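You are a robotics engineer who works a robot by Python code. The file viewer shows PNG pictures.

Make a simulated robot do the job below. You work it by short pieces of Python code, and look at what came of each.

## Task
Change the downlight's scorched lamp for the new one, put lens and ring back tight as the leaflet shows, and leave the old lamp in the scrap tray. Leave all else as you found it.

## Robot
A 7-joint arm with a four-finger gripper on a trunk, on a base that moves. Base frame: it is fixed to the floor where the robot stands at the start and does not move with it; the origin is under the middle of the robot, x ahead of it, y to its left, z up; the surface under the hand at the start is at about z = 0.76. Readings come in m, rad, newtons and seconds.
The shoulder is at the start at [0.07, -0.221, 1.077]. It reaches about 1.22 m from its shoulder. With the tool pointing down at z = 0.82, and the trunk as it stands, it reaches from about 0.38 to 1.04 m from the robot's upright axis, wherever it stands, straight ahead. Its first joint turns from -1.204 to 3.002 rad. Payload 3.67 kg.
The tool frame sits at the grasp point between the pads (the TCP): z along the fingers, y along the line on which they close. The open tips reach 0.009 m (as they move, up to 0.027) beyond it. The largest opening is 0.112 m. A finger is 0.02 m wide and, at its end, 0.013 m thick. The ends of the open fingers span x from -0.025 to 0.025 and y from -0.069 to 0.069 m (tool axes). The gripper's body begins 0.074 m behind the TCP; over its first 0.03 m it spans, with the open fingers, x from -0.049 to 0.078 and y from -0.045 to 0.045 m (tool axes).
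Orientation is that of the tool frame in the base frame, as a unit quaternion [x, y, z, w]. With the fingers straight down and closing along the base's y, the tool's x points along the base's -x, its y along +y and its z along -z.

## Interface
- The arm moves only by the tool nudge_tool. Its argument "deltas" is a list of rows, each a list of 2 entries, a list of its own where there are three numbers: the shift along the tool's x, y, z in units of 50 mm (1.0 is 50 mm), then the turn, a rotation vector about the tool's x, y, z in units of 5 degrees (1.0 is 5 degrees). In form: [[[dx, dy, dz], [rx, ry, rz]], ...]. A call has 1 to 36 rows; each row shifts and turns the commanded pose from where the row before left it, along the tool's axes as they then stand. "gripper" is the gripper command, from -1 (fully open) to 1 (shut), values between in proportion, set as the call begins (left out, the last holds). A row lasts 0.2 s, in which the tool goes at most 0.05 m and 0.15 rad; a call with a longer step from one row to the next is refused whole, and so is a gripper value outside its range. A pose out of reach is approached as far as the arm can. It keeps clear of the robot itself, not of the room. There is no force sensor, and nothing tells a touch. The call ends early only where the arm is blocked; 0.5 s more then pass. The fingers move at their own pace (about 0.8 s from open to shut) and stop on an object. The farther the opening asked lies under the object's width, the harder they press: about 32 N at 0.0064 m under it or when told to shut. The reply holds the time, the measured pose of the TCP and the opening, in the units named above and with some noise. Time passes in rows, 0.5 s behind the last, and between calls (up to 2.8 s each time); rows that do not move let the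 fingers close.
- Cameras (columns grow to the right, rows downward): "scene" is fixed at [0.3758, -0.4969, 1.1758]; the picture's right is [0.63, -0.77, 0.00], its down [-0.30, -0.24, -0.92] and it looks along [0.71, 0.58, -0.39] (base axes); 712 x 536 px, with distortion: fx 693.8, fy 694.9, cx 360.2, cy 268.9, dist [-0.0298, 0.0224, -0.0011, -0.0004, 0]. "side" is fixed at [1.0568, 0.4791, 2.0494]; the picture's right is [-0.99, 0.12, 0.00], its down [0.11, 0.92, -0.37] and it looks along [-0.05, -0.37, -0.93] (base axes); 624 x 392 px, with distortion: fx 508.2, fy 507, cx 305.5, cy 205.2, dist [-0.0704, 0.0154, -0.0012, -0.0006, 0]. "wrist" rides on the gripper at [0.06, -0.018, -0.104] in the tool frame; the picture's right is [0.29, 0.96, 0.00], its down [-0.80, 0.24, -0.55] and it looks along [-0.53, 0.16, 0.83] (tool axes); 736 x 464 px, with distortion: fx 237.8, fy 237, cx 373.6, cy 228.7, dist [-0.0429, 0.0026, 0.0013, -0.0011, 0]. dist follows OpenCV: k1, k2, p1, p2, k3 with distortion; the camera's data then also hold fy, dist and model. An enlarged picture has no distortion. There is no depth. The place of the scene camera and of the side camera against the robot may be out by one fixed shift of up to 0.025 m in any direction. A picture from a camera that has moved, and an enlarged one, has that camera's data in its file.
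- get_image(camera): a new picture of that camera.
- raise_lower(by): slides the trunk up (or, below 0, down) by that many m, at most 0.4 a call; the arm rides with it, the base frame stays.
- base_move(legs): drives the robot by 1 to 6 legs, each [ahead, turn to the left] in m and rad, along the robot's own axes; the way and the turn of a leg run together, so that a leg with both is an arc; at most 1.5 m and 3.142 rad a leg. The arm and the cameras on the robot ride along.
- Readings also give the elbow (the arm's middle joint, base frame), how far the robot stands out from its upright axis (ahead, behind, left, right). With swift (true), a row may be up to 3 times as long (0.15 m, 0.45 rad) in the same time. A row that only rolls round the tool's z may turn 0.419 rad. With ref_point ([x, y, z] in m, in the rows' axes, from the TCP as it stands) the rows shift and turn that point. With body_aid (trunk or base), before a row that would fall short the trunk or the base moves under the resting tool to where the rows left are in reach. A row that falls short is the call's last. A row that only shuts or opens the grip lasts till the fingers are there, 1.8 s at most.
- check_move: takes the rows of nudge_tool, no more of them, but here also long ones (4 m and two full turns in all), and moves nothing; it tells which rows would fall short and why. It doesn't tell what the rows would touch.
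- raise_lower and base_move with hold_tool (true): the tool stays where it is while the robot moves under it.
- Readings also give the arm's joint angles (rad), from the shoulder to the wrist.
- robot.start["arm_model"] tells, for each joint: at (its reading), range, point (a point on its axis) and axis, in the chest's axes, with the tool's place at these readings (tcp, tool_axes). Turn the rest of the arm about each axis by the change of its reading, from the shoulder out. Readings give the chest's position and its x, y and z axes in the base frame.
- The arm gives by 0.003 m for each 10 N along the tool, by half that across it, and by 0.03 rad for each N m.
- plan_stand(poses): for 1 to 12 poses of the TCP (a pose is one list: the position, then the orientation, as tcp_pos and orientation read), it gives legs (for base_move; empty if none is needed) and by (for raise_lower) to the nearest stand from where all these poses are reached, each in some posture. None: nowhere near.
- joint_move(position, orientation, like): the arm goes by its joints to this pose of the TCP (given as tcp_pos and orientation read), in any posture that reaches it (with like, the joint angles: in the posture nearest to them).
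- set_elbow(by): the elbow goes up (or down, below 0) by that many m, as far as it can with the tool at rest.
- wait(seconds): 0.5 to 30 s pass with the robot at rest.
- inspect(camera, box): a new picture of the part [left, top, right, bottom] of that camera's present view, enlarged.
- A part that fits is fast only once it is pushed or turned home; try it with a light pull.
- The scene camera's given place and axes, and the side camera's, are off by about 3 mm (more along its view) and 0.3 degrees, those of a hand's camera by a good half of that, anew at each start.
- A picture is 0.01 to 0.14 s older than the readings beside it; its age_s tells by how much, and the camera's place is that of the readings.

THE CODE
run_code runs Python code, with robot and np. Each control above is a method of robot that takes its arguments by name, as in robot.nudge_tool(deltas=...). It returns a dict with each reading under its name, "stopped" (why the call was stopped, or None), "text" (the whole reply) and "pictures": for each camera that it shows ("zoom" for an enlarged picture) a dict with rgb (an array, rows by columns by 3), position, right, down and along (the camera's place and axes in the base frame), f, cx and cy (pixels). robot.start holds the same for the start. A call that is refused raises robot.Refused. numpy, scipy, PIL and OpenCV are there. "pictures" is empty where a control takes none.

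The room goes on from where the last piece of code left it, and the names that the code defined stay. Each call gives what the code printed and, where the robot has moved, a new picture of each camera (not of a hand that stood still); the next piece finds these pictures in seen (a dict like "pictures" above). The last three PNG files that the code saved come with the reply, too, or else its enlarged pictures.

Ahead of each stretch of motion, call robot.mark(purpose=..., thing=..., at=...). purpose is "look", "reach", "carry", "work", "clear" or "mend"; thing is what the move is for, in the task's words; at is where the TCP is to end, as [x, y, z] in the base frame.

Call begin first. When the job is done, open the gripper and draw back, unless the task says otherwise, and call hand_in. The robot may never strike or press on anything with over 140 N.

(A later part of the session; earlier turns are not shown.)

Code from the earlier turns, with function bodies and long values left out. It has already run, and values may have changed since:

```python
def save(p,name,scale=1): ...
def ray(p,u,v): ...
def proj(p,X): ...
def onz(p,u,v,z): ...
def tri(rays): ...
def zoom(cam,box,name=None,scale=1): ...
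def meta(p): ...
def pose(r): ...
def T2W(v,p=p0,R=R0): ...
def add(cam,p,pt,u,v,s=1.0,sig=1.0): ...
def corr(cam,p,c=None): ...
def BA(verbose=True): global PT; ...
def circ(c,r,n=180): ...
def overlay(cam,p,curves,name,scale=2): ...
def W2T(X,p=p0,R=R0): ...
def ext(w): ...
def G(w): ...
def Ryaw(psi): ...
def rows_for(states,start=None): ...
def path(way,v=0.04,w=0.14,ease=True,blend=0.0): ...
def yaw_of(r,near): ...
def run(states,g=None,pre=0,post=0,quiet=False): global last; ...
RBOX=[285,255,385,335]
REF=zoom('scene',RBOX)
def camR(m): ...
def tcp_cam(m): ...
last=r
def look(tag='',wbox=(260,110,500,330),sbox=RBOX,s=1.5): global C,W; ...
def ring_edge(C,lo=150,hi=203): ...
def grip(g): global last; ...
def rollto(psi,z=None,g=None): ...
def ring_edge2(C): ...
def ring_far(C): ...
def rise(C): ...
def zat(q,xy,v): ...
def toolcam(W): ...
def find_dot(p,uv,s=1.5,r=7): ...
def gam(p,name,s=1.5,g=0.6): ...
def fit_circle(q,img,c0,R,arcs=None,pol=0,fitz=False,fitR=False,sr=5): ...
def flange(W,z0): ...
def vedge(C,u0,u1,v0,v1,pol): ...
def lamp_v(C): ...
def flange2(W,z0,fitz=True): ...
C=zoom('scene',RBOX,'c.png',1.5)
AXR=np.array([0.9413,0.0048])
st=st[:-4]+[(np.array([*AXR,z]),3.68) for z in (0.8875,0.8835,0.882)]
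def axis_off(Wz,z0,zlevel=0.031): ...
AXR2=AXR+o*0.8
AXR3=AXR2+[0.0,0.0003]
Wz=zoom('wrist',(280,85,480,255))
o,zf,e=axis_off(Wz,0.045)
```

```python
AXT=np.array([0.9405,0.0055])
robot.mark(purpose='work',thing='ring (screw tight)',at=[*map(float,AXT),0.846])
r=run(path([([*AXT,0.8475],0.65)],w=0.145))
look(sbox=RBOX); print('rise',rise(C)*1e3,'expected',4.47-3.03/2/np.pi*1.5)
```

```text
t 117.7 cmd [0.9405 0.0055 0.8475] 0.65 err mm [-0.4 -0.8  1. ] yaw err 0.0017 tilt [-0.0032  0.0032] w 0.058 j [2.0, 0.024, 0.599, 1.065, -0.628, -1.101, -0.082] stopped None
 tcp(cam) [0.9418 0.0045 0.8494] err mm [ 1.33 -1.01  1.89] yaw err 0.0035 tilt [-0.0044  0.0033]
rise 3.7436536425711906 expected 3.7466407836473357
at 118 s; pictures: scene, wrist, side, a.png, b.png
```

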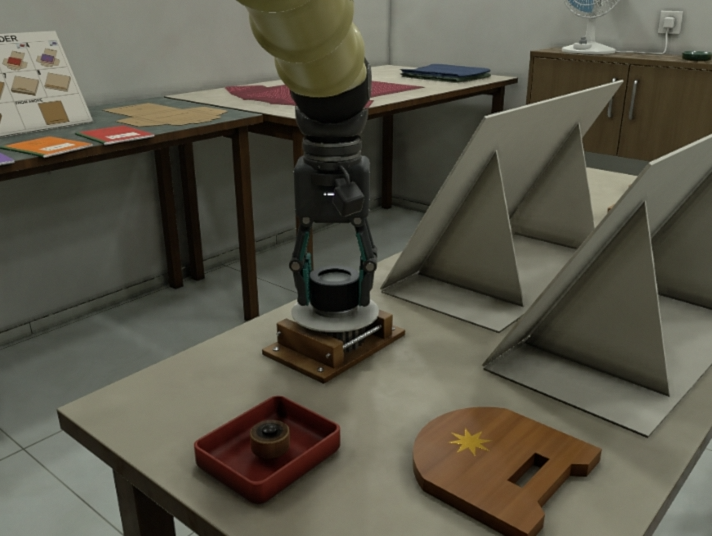

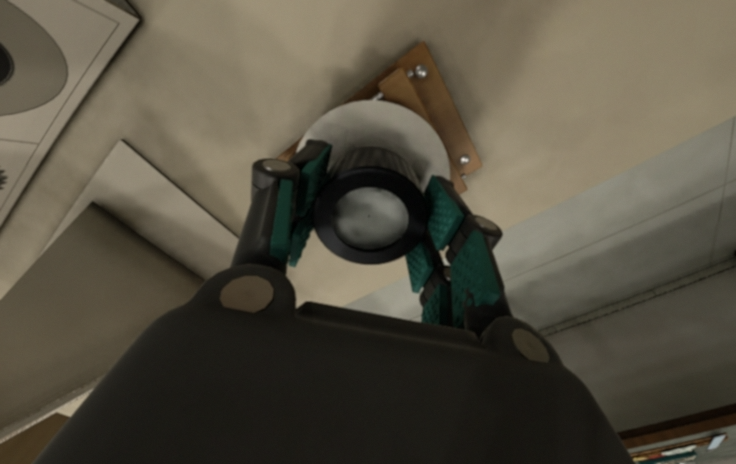

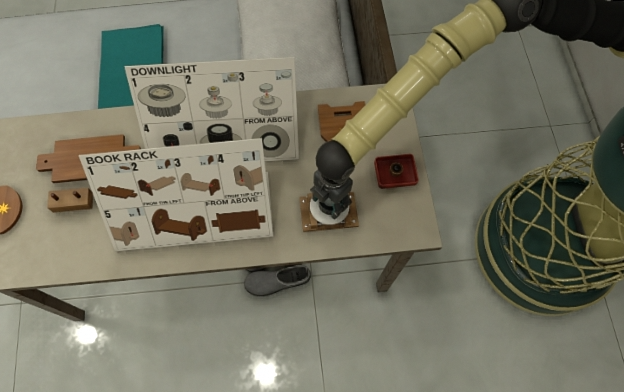

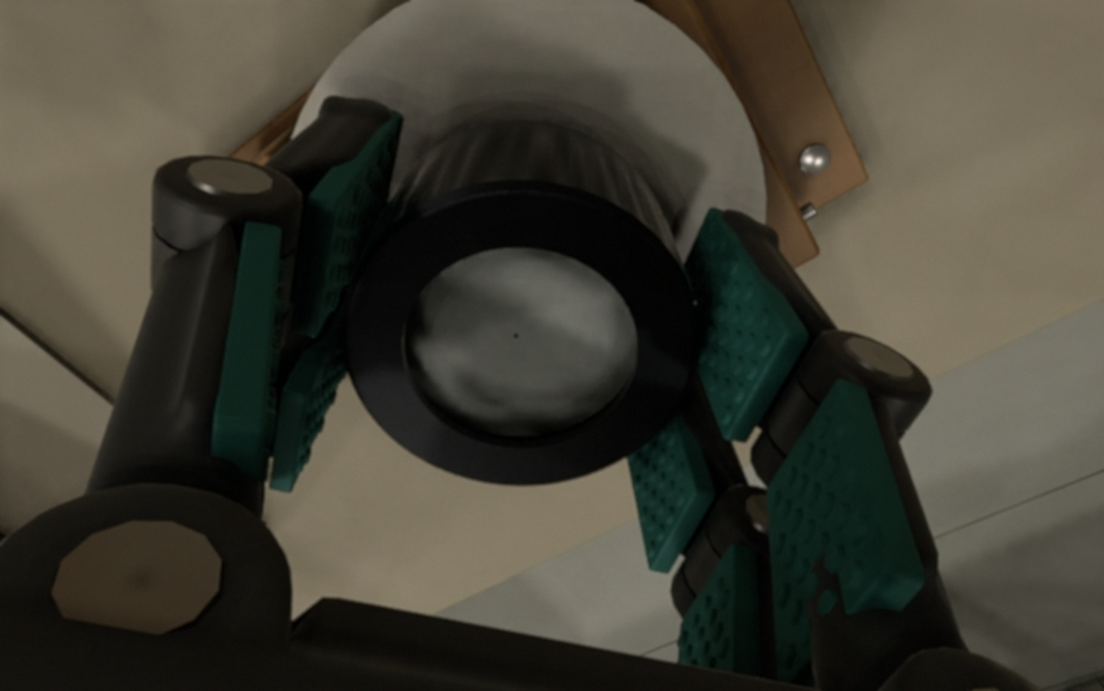

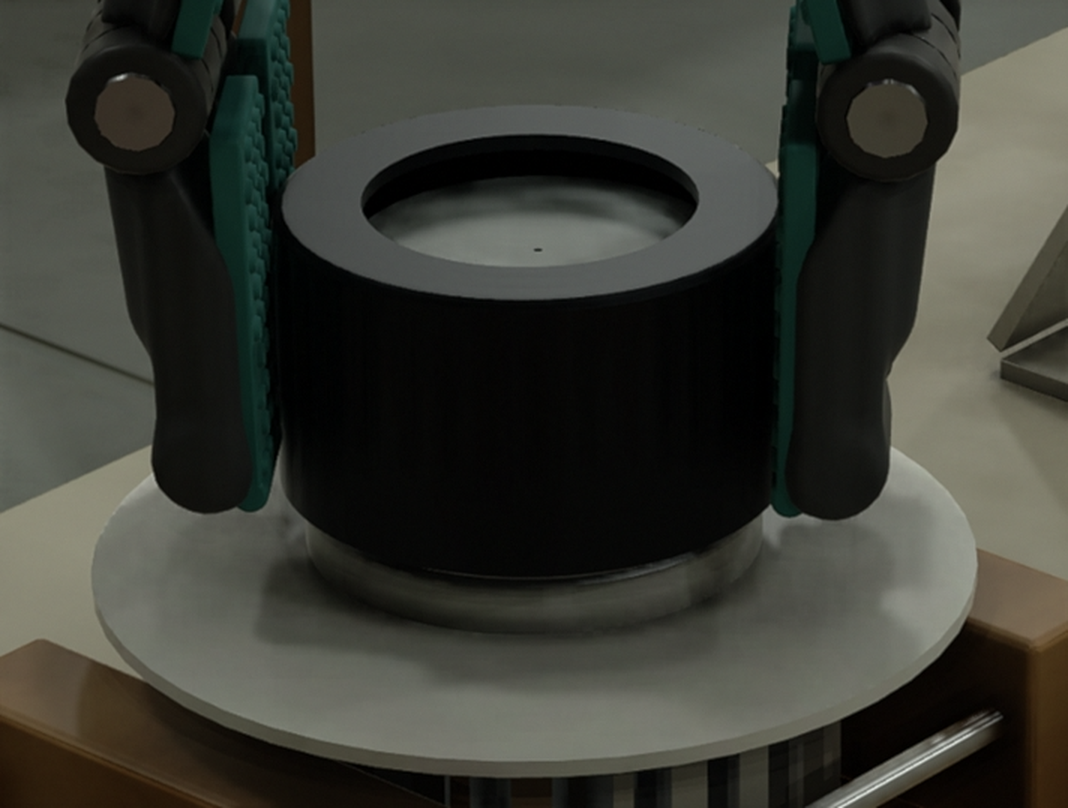

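```python
r=run(path([([*AXT,0.8472],-2.76)],w=0.148))
C=zoom('scene',RBOX); print('rise',rise(C)*1e3,'expected',3.744-3.41/2/np.pi*1.5)
if not last['stopped']:
    grip(G(0.076))
    rollto(3.58,z=0.8468)
if not last['stopped']:
    grip(1)
    r=run(path([([*AXT,0.8455],-2.76)],w=0.148))
    look(sbox=RBOX); print('rise',rise(C)*1e3,'expected',3.744-(3.41+6.34)/2/np.pi*1.5)
```

```text
t 123.0 cmd [0.9405 0.0055 0.8472] -2.76 err mm [0.4 0.1 2. ] yaw err -0.0013 tilt [-0.0016 -0.0023] w 0.058 j [2.094, -0.319, -0.049, 1.061, 0.237, -1.026, 2.892] stopped None
rise 2.928068503410091 expected 2.9299224660849554
grip -0.357 t 123.7 w 0.0762 err [-0.3  1.8  0.1] None
t 127.8 cmd [0.9405 0.0055 0.8468] 3.58 err mm [-1.3  0.4  1.7] yaw err 0.0074 tilt [ 0.0004 -0.002 ] w 0.0762 j [1.848, 0.175, 0.997, 1.068, -1.059, -1.271, -2.85] stopped None
grip 1 t 128.8 w 0.0584 err [-1.7 -0.3  0.7] None
t 136.4 cmd [0.9405 0.0055 0.8457] -1.56 err mm [-0.5  0.2  1.9] yaw err 0.0008 tilt [-0.      0.0028] w 0.0584 j [2.084, -0.183, 0.199, 1.063, -0.106, -1.018, 1.873] stopped None
t 138.5 cmd [0.9405 0.0055 0.8455] -2.76 err mm [-0.9  0.6  1.8] yaw err -0.0013 tilt [0.0039 0.0008] w 0.0584 j [2.091, -0.314, -0.035, 1.061, 0.216, -1.026, 2.902] stopped None
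 tcp(cam) [0.9412 0.0058 0.8463] err mm [0.72 0.26 0.81] yaw err 0.0008 tilt [ 0.0027 -0.0004]
rise 1.4162101580311846 expected 1.4163589572810311
at 138 s; pictures: scene, wrist, side, a.png, b.png
```

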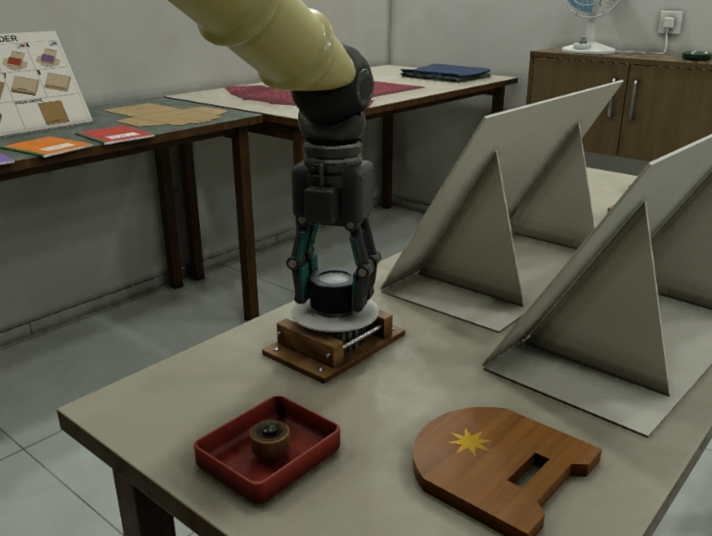

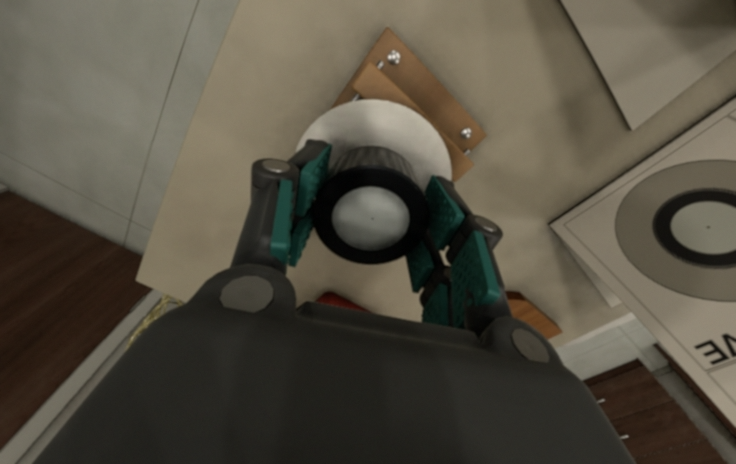

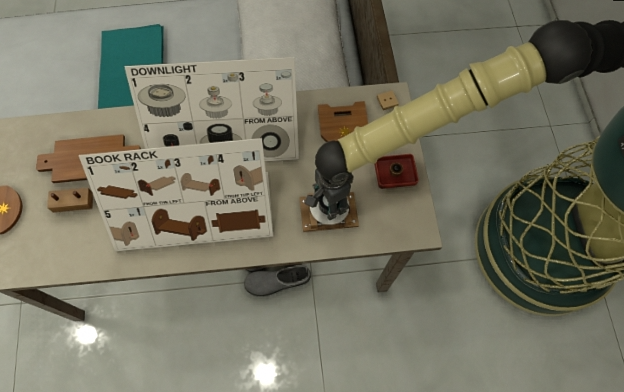

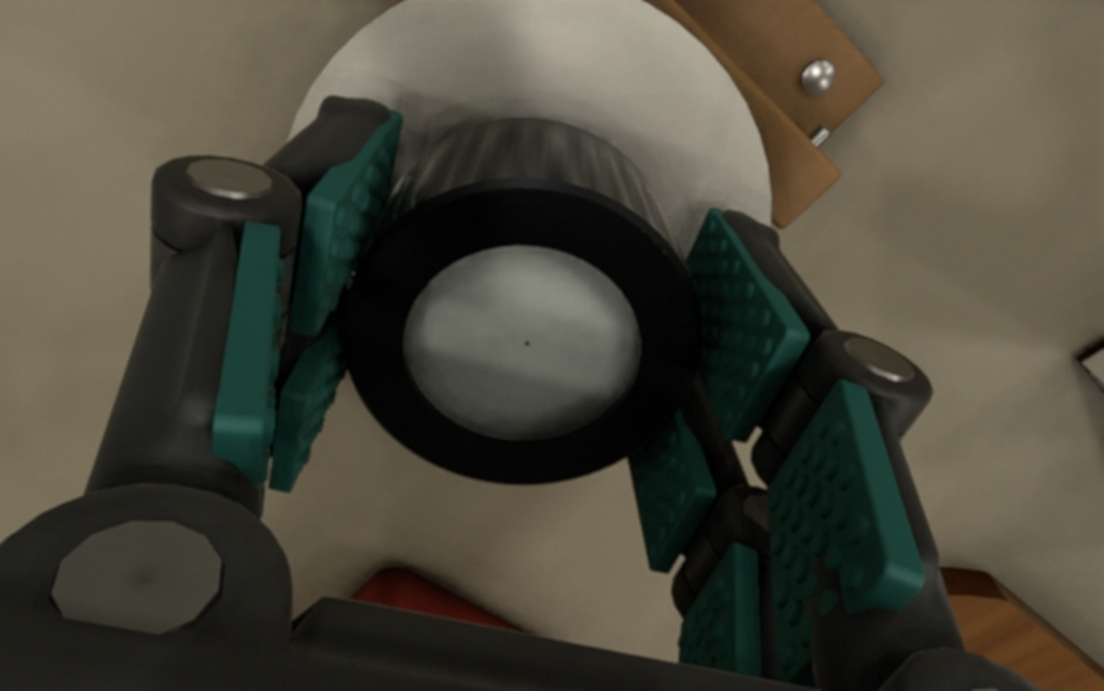

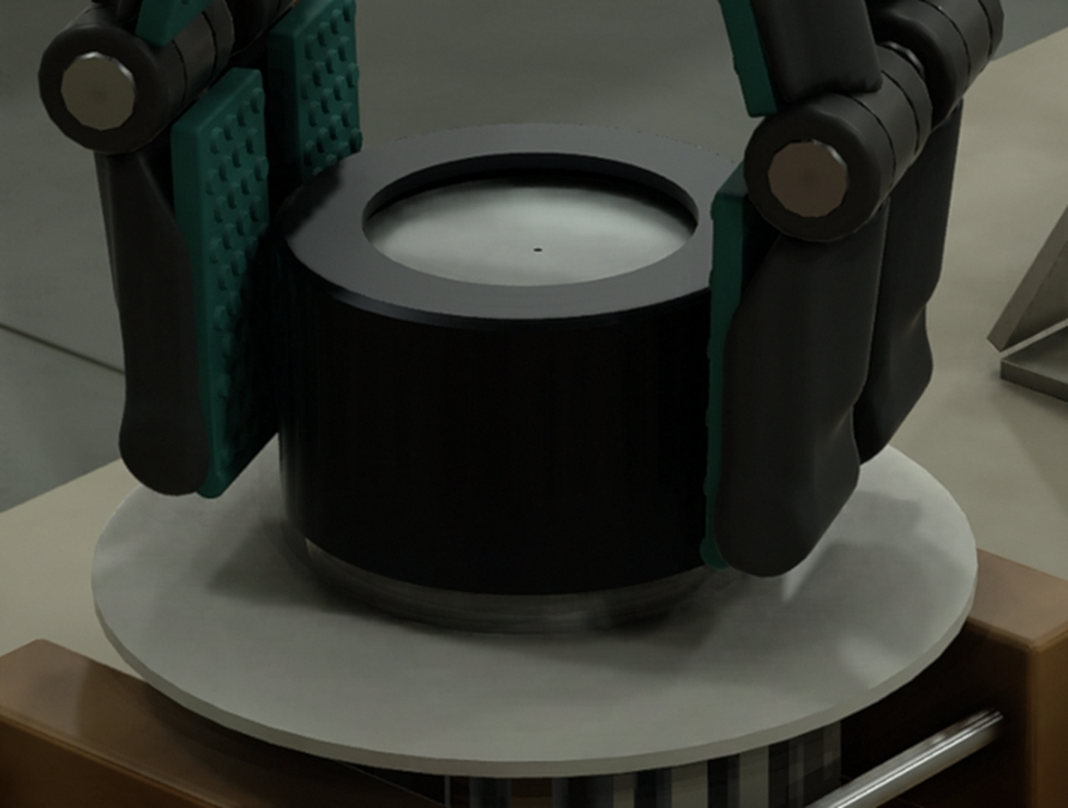

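```python
grip(G(0.076))
rollto(3.62,z=0.8455)
if not last['stopped']:
    grip(1)
    r=run(path([([*AXT,0.8445],-2.2)],w=0.148))
    look(sbox=RBOX); print('rise',rise(C)*1e3,'expected',1.416-(5.82)/2/np.pi*1.5)
```

```text
grip -0.357 t 139.0 w 0.076 err [-0.5  0.5  0.9] None
t 143.2 cmd [0.9405 0.0055 0.8455] 3.62 err mm [ 0.7 -0.5  0.7] yaw err 0.0062 tilt [ 0. -0.] w 0.076 j [1.84, 0.178, 1.012, 1.065, -1.075, -1.281, -2.887] stopped None
grip 1 t 144.1 w 0.0588 err [0.8 0.8 2.9] None
t 151.7 cmd [0.9405 0.0055 0.8446] -1.577 err mm [0.6 0.2 2.8] yaw err 0.0079 tilt [-0.      0.0028] w 0.0588 j [2.084, -0.187, 0.192, 1.063, -0.096, -1.016, 1.876] stopped None
t 153.0 cmd [0.9405 0.0055 0.8445] -2.2 err mm [0.4 0.4 2.7] yaw err 0.0143 tilt [0.0026 0.0036] w 0.0588 j [2.091, -0.248, 0.082, 1.061, 0.058, -1.018, 2.41] stopped None
 tcp(cam) [0.9407 0.004  0.8461] err mm [ 0.21 -1.46  1.58] yaw err 0.0127 tilt [0.002  0.0024]
rise 0.04023838814570578 expected 0.026577346807753477
at 153 s; pictures: scene, wrist, side, a.png, b.png
```

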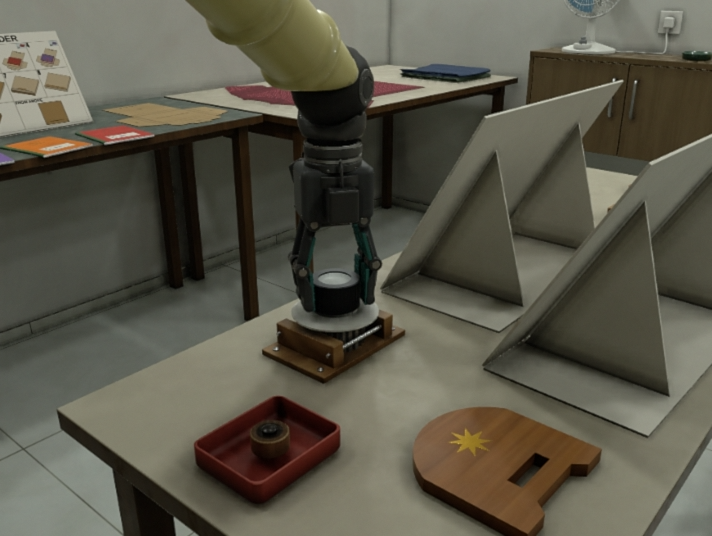

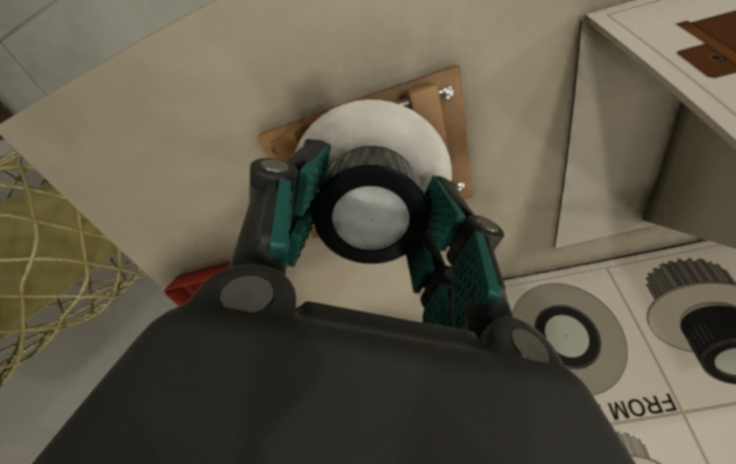

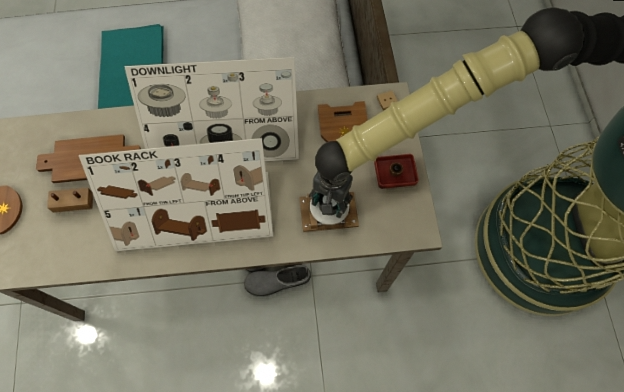

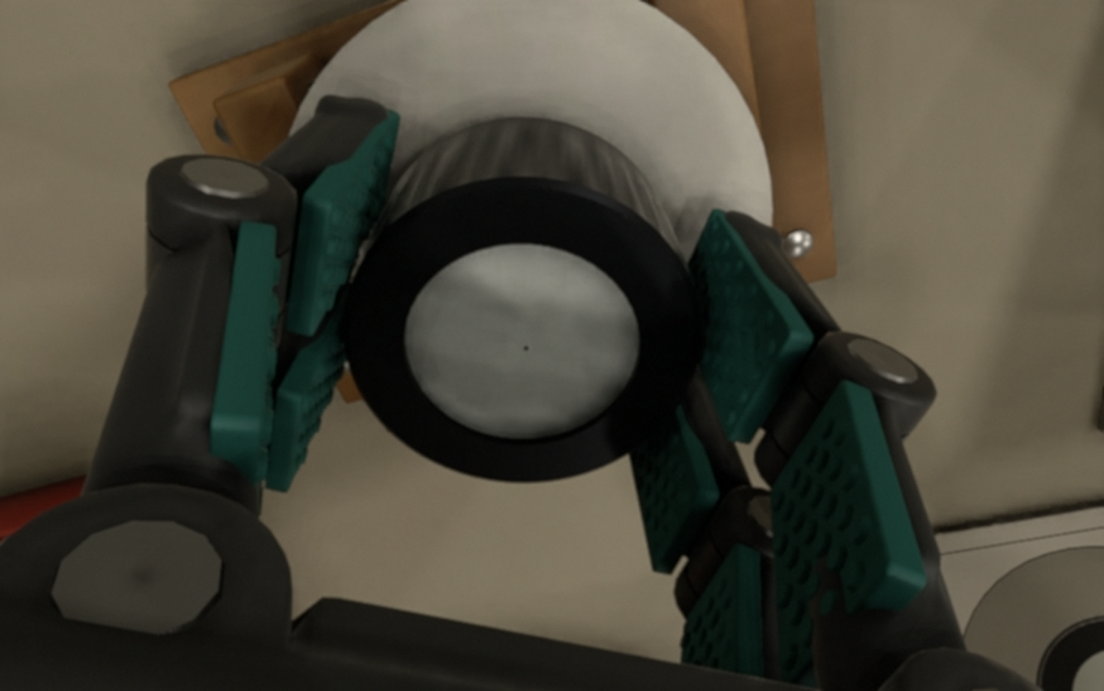

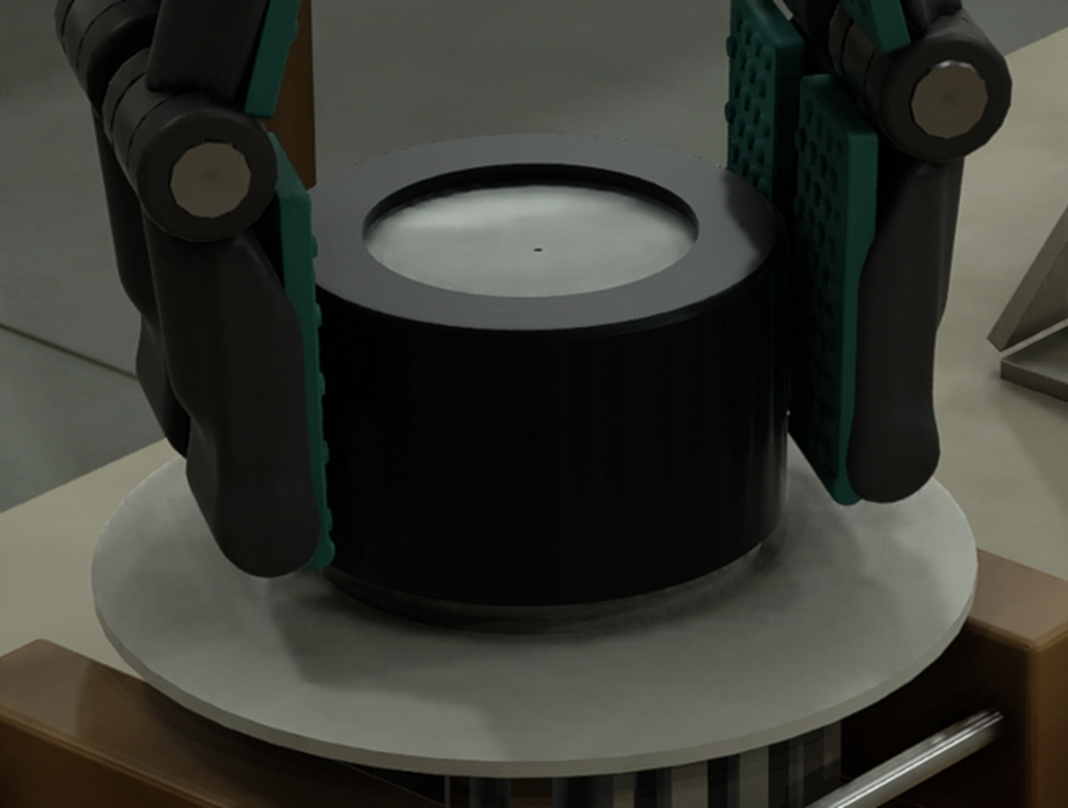

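```python
r=run([(np.array([*AXT,0.845]),a) for a in (-2.25,-2.30,-2.35,-2.40)])
look(sbox=RBOX); print('rise',rise(C)*1e3)
```

```text
t 154.1 cmd [0.9405 0.0055 0.845 ] -2.4 err mm [0.4 0.4 2.2] yaw err 0.0209 tilt [0.0056 0.0022] w 0.0588 j [2.093, -0.272, 0.04, 1.061, 0.113, -1.019, 2.574] stopped None
 tcp(cam) [0.9397 0.0058 0.8458] err mm [-0.8   0.28  0.84] yaw err 0.0208 tilt [0.0035 0.0007]
rise 0.0068783507098272995
at 154 s; pictures: scene, wrist, side, a.png, b.png
```

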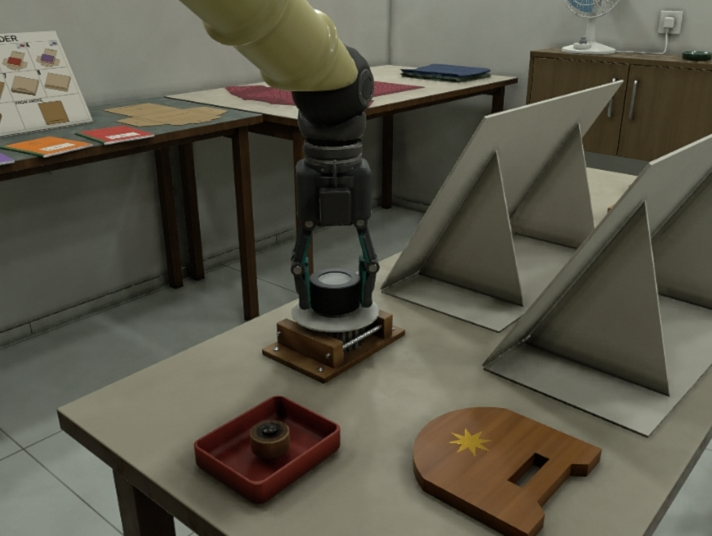

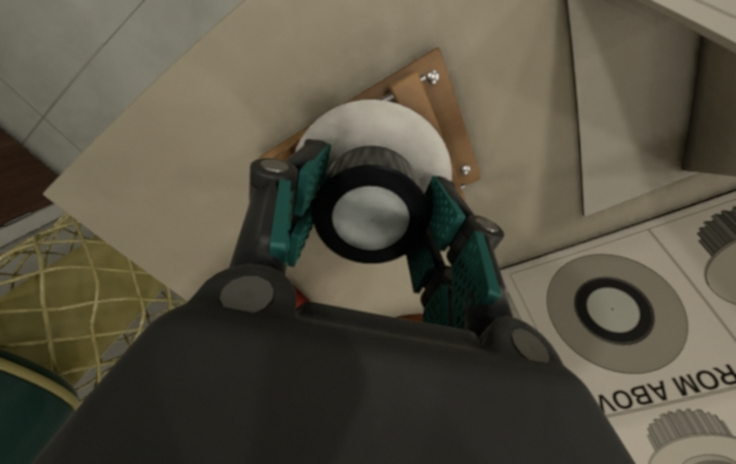

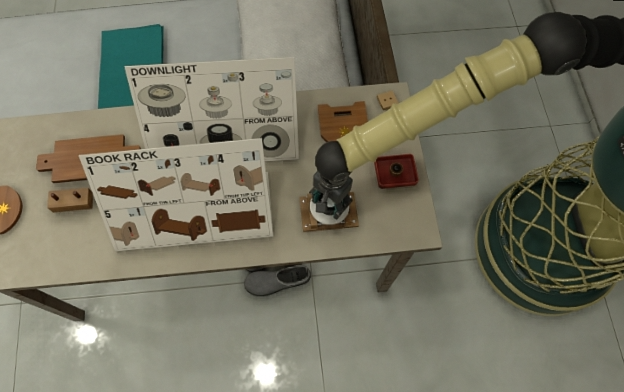

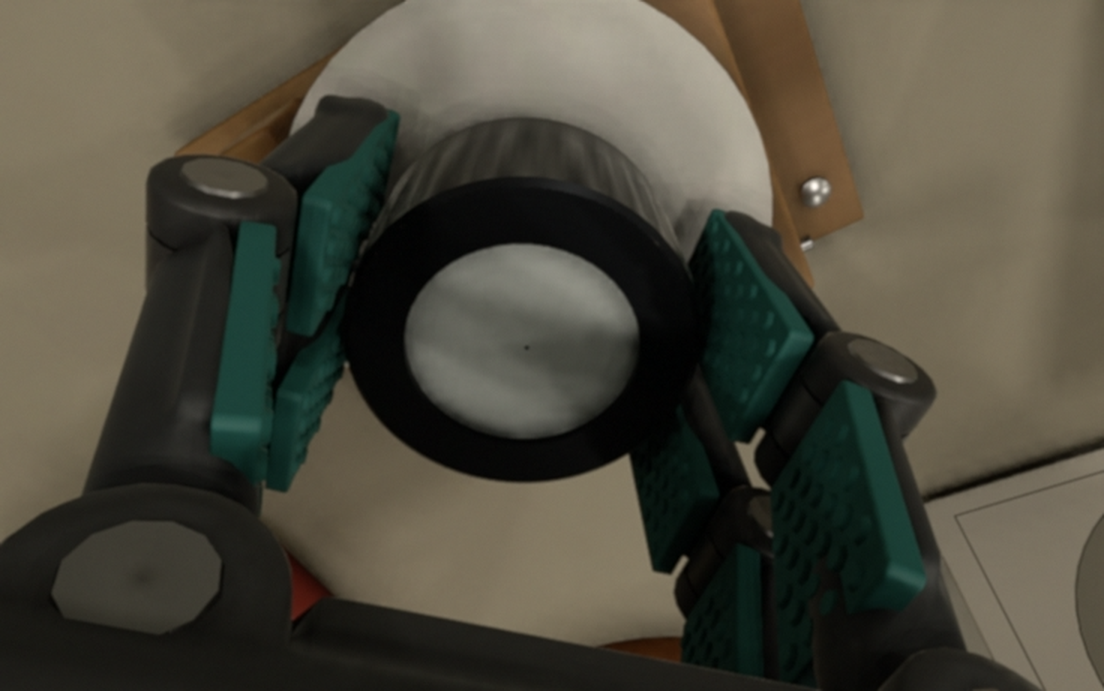

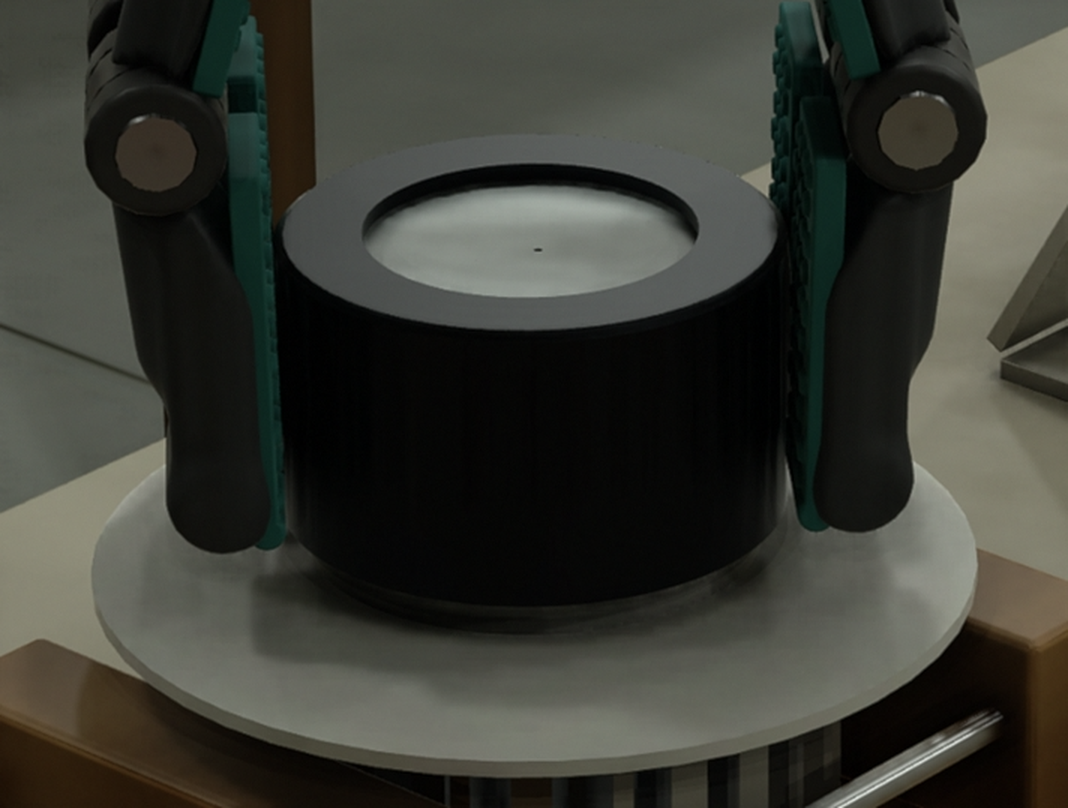

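```python
KB=(325,135,420,185)
K0=zoom('wrist',KB); Cs0=zoom('side',(305,185,355,228)); Ct0=C
r=run([(np.array([*AXT,0.845]),a) for a in (-2.435,-2.47,-2.50)])
look(sbox=RBOX); print('rise',rise(C)*1e3)
K1=zoom('wrist',KB)
save({'rgb':np.vstack([(np.asarray(k['rgb'],float)/255)**0.55*255 for k in (K0,K1)])},'c.png',1.2)
```

```text
t 154.9 cmd [0.9405 0.0055 0.845 ] -2.5 err mm [-1.2 -0.5  1. ] yaw err 0.0228 tilt [0.0012 0.0025] w 0.0588 j [2.094, -0.284, 0.019, 1.065, 0.141, -1.018, 2.658] stopped None
 tcp(cam) [0.9385 0.0055 0.845 ] err mm [-1.98  0.03  0.02] yaw err 0.0221 tilt [0.0012 0.0016]
rise -0.0008794702862818049
at 155 s; pictures: scene, wrist, side, a.png, b.png, c.png
```

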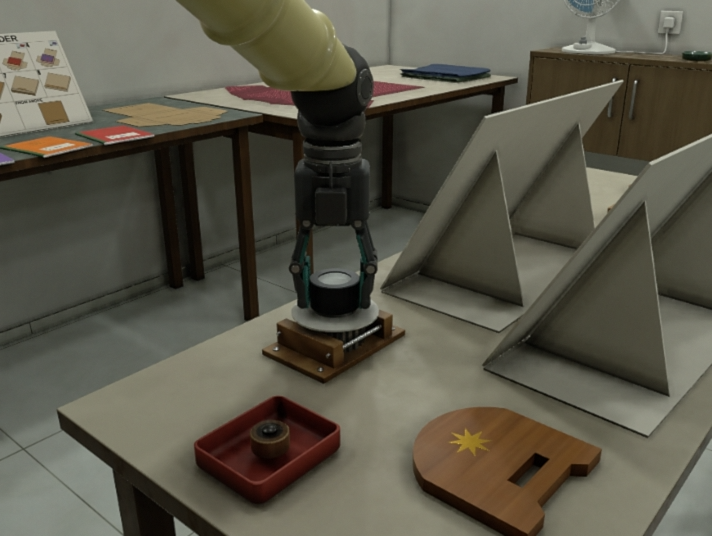

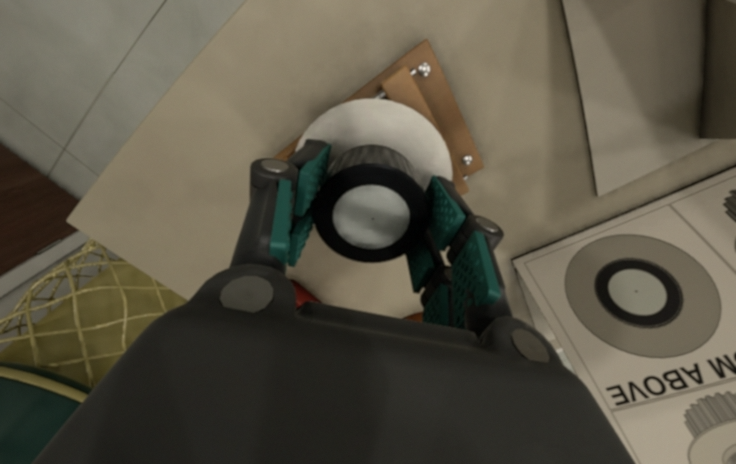

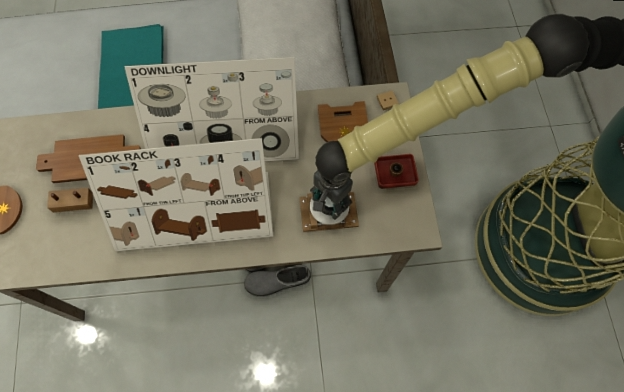

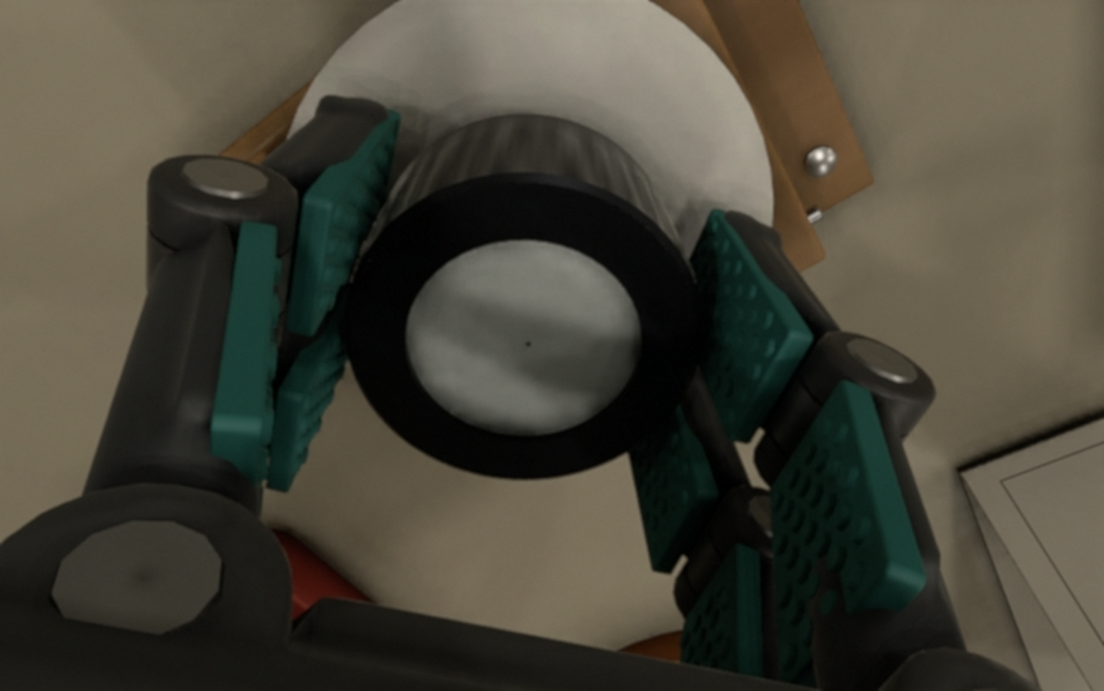

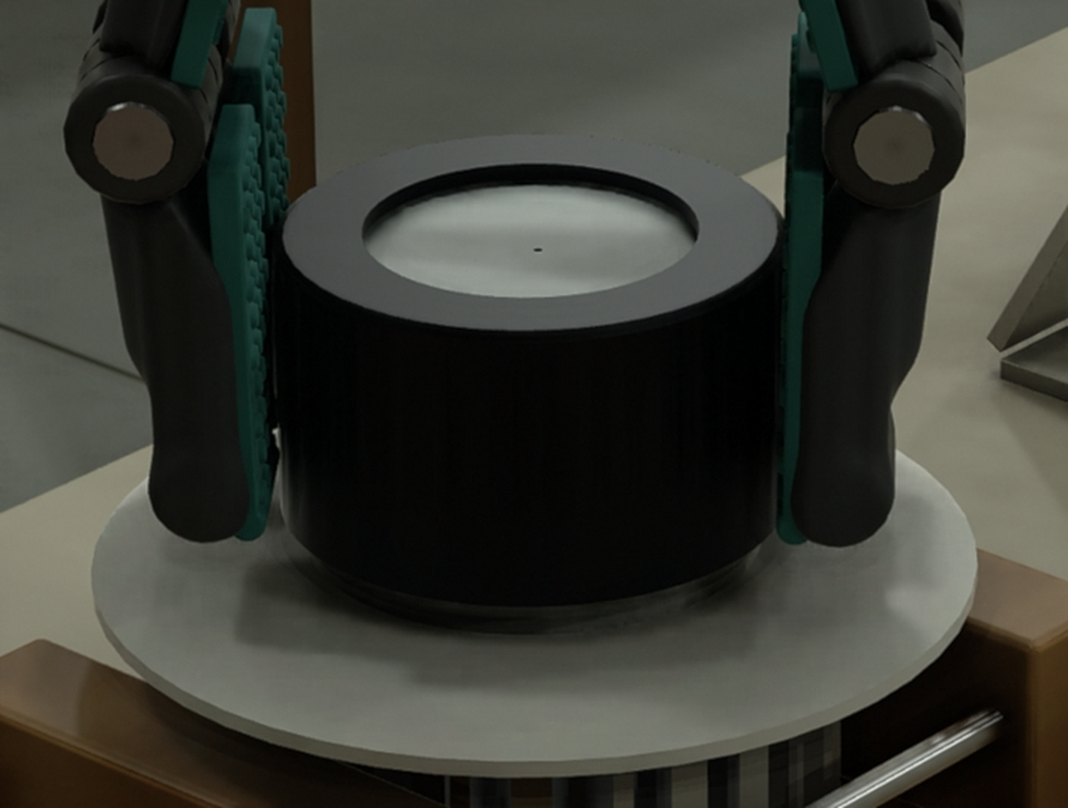

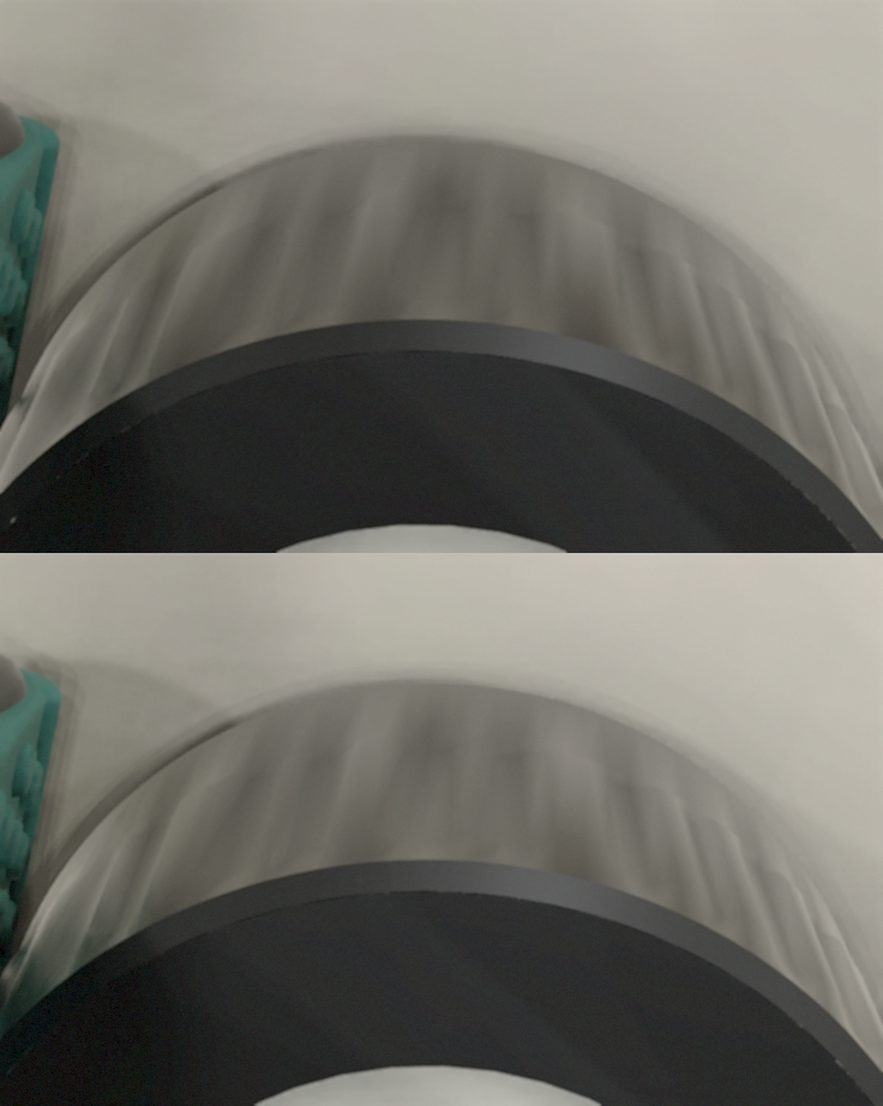

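```python
def unwrap(K):
    from scipy.ndimage import map_coordinates
    q=corr('wrist',K); pc,Rc=tcp_cam(K); tw=toolcam(K)
    x,e=fit_circle(tw,K,[0,0,0.031],0.0295,arcs=[(235,310)],pol=-1,sr=14)
    g=np.asarray(K['rgb'],float).mean(2)
    a=np.linspace(-1.0,0.5,600); zs=np.linspace(0.002,0.028,80)
    A,Z=np.meshgrid(a,zs); Pt=np.stack([x[0]+0.0297*np.cos(A),x[1]+0.0297*np.sin(A),Z],-1).reshape(-1,3); uv=proj(tw,Pt)
    return a,map_coordinates(g,[uv[:,1],uv[:,0]],order=1).reshape(A.shape)
r=run([(np.array([*AXT,0.845]),a) for a in (-2.54,-2.58,-2.62)])
look(sbox=RBOX); print('rise',rise(C)*1e3)
K2=zoom('wrist',KB)
U=[unwrap(k)[1] for k in (K0,K1,K2)]
from scipy.ndimage import gaussian_filter1d
H=[u-gaussian_filter1d(u,30,axis=1) for u in U]
im=np.clip(128+np.vstack(H)*10,0,255); save({'rgb':np.stack([im]*3,-1)},'c.png',2)
for i,j in [(0,1),(1,2)]:
    a,b=H[i][10:45].mean(0),H[j][10:45].mean(0)
    cc=[np.corrcoef(a[80:-80],np.roll(b,-s)[80:-80])[0,1] for s in range(-70,71)]
    pk=[(round((k-70)*0.0025,3),round(cc[k],2)) for k in range(1,140) if cc[k]>cc[k-1] and cc[k]>cc[k+1]]
    print(i,j,pk)
```

```text
t 155.8 cmd [0.9405 0.0055 0.845 ] -2.62 err mm [1.6 1.2 1.6] yaw err 0.0232 tilt [-0.0058 -0.0016] w 0.0581 j [2.096, -0.297, -0.005, 1.065, 0.176, -1.016, 2.759] stopped None
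 tcp(cam) [0.9404 0.0047 0.8472] err mm [-0.11 -0.85  2.22] yaw err 0.0224 tilt [-0.0027 -0.0013]
rise -0.0012845926433998466
0 1 [(-0.048, np.float64(0.98)), (0.115, np.float64(0.32))]
1 2 [(-0.015, np.float64(0.33)), (0.143, np.float64(0.52))]
at 156 s; pictures: scene, wrist, side, a.png, b.png, c.png
```

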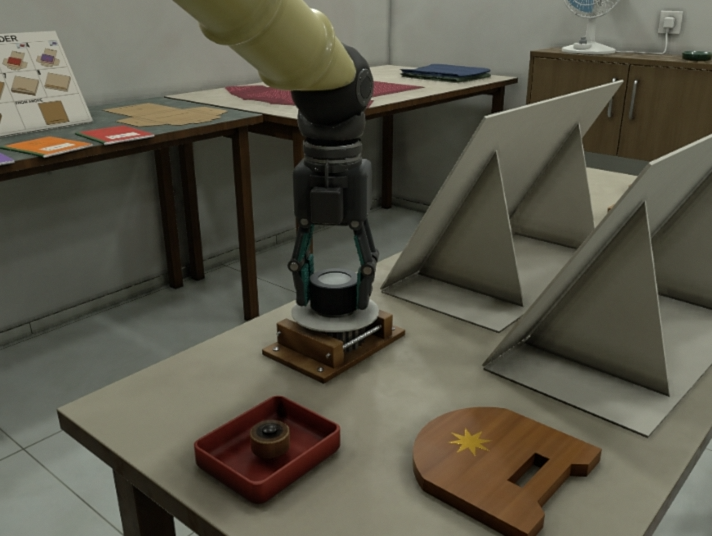

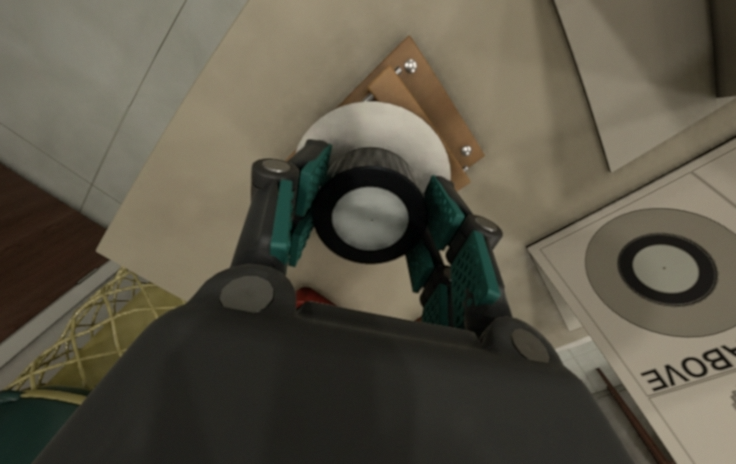

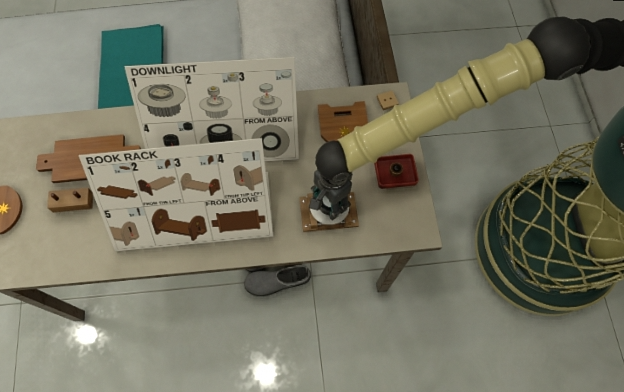

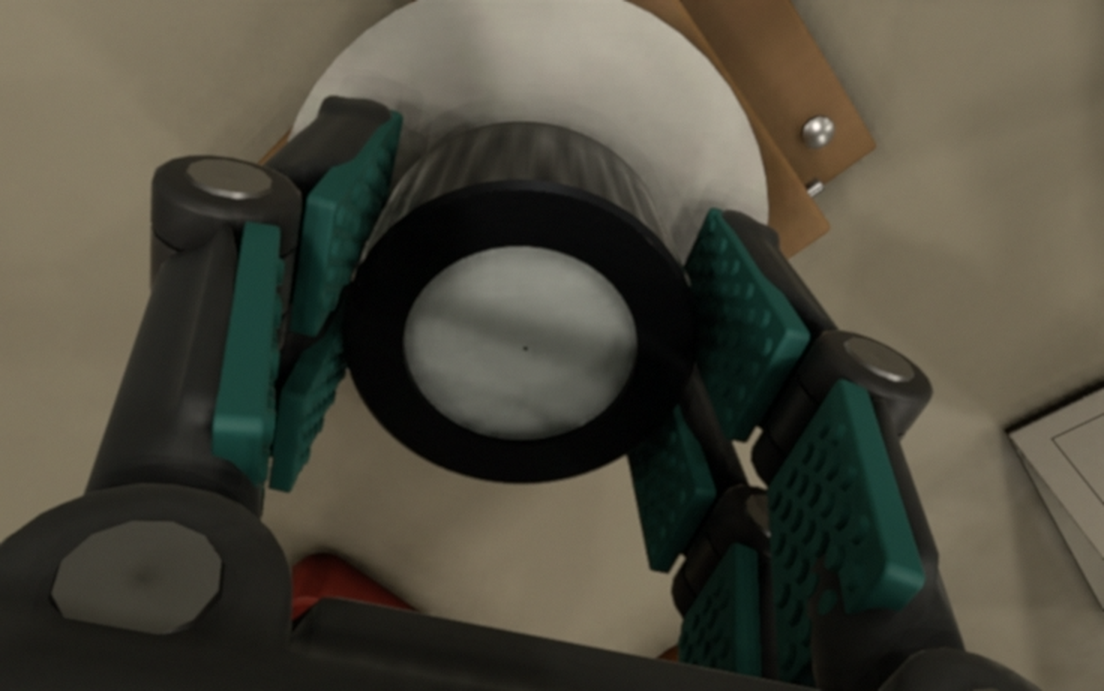

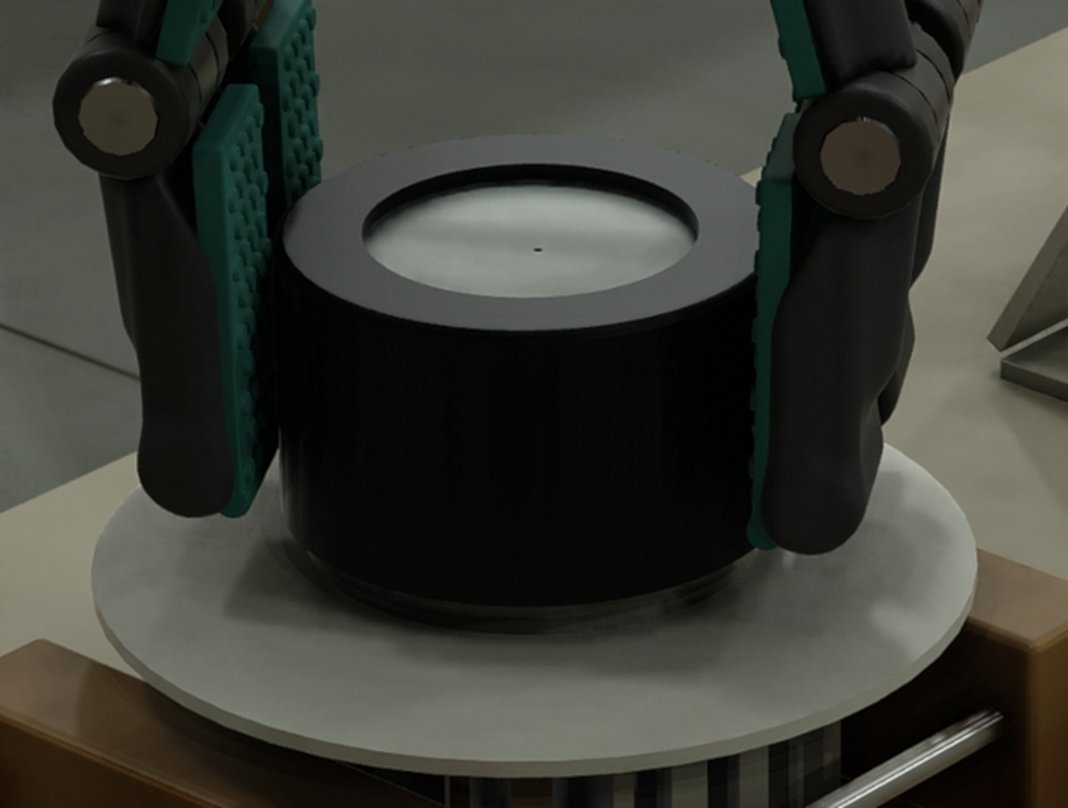

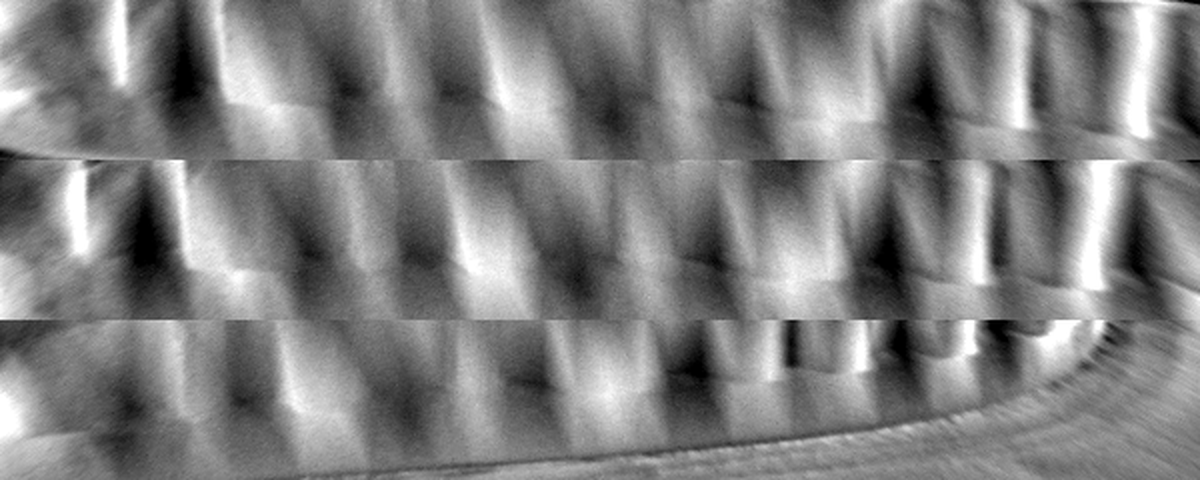

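```python
robot.mark(purpose='clear',thing='ring',at=[0.84,0.0,0.99])
grip(-1)
st=path([([*AXT,0.90],-2.6),([0.84,0.0,0.99],-2.2)],v=0.035,blend=0.02)
r=run(st)
C=zoom('scene',RBOX); print('rise',rise(C)*1e3,'dot',find_dot(C,(537,249))*1.5)
save({'rgb':np.hstack([REF['rgb'],C['rgb']])},'a.png')
Sf=zoom('side',(285,80,445,245),'b.png',2)
Tf=zoom('scene',(185,380,350,510),'c.png',1.2)
```

```text
grip -1 t 156.6 w 0.1122 err [0.6 1.5 2.7] None
t 158.5 cmd [0.84 0.   0.99] -2.2 err mm [-1.1 -1.2  4.8] yaw err 0.0116 tilt [-0.0017 -0.0054] w 0.1122 j [2.443, -0.225, 0.159, 1.4, 0.084, -1.016, 2.412] stopped None
rise -0.0027305309097031207 dot [537.3256 249.5011]
at 158 s; pictures: scene, wrist, side, a.png, b.png, c.png
```

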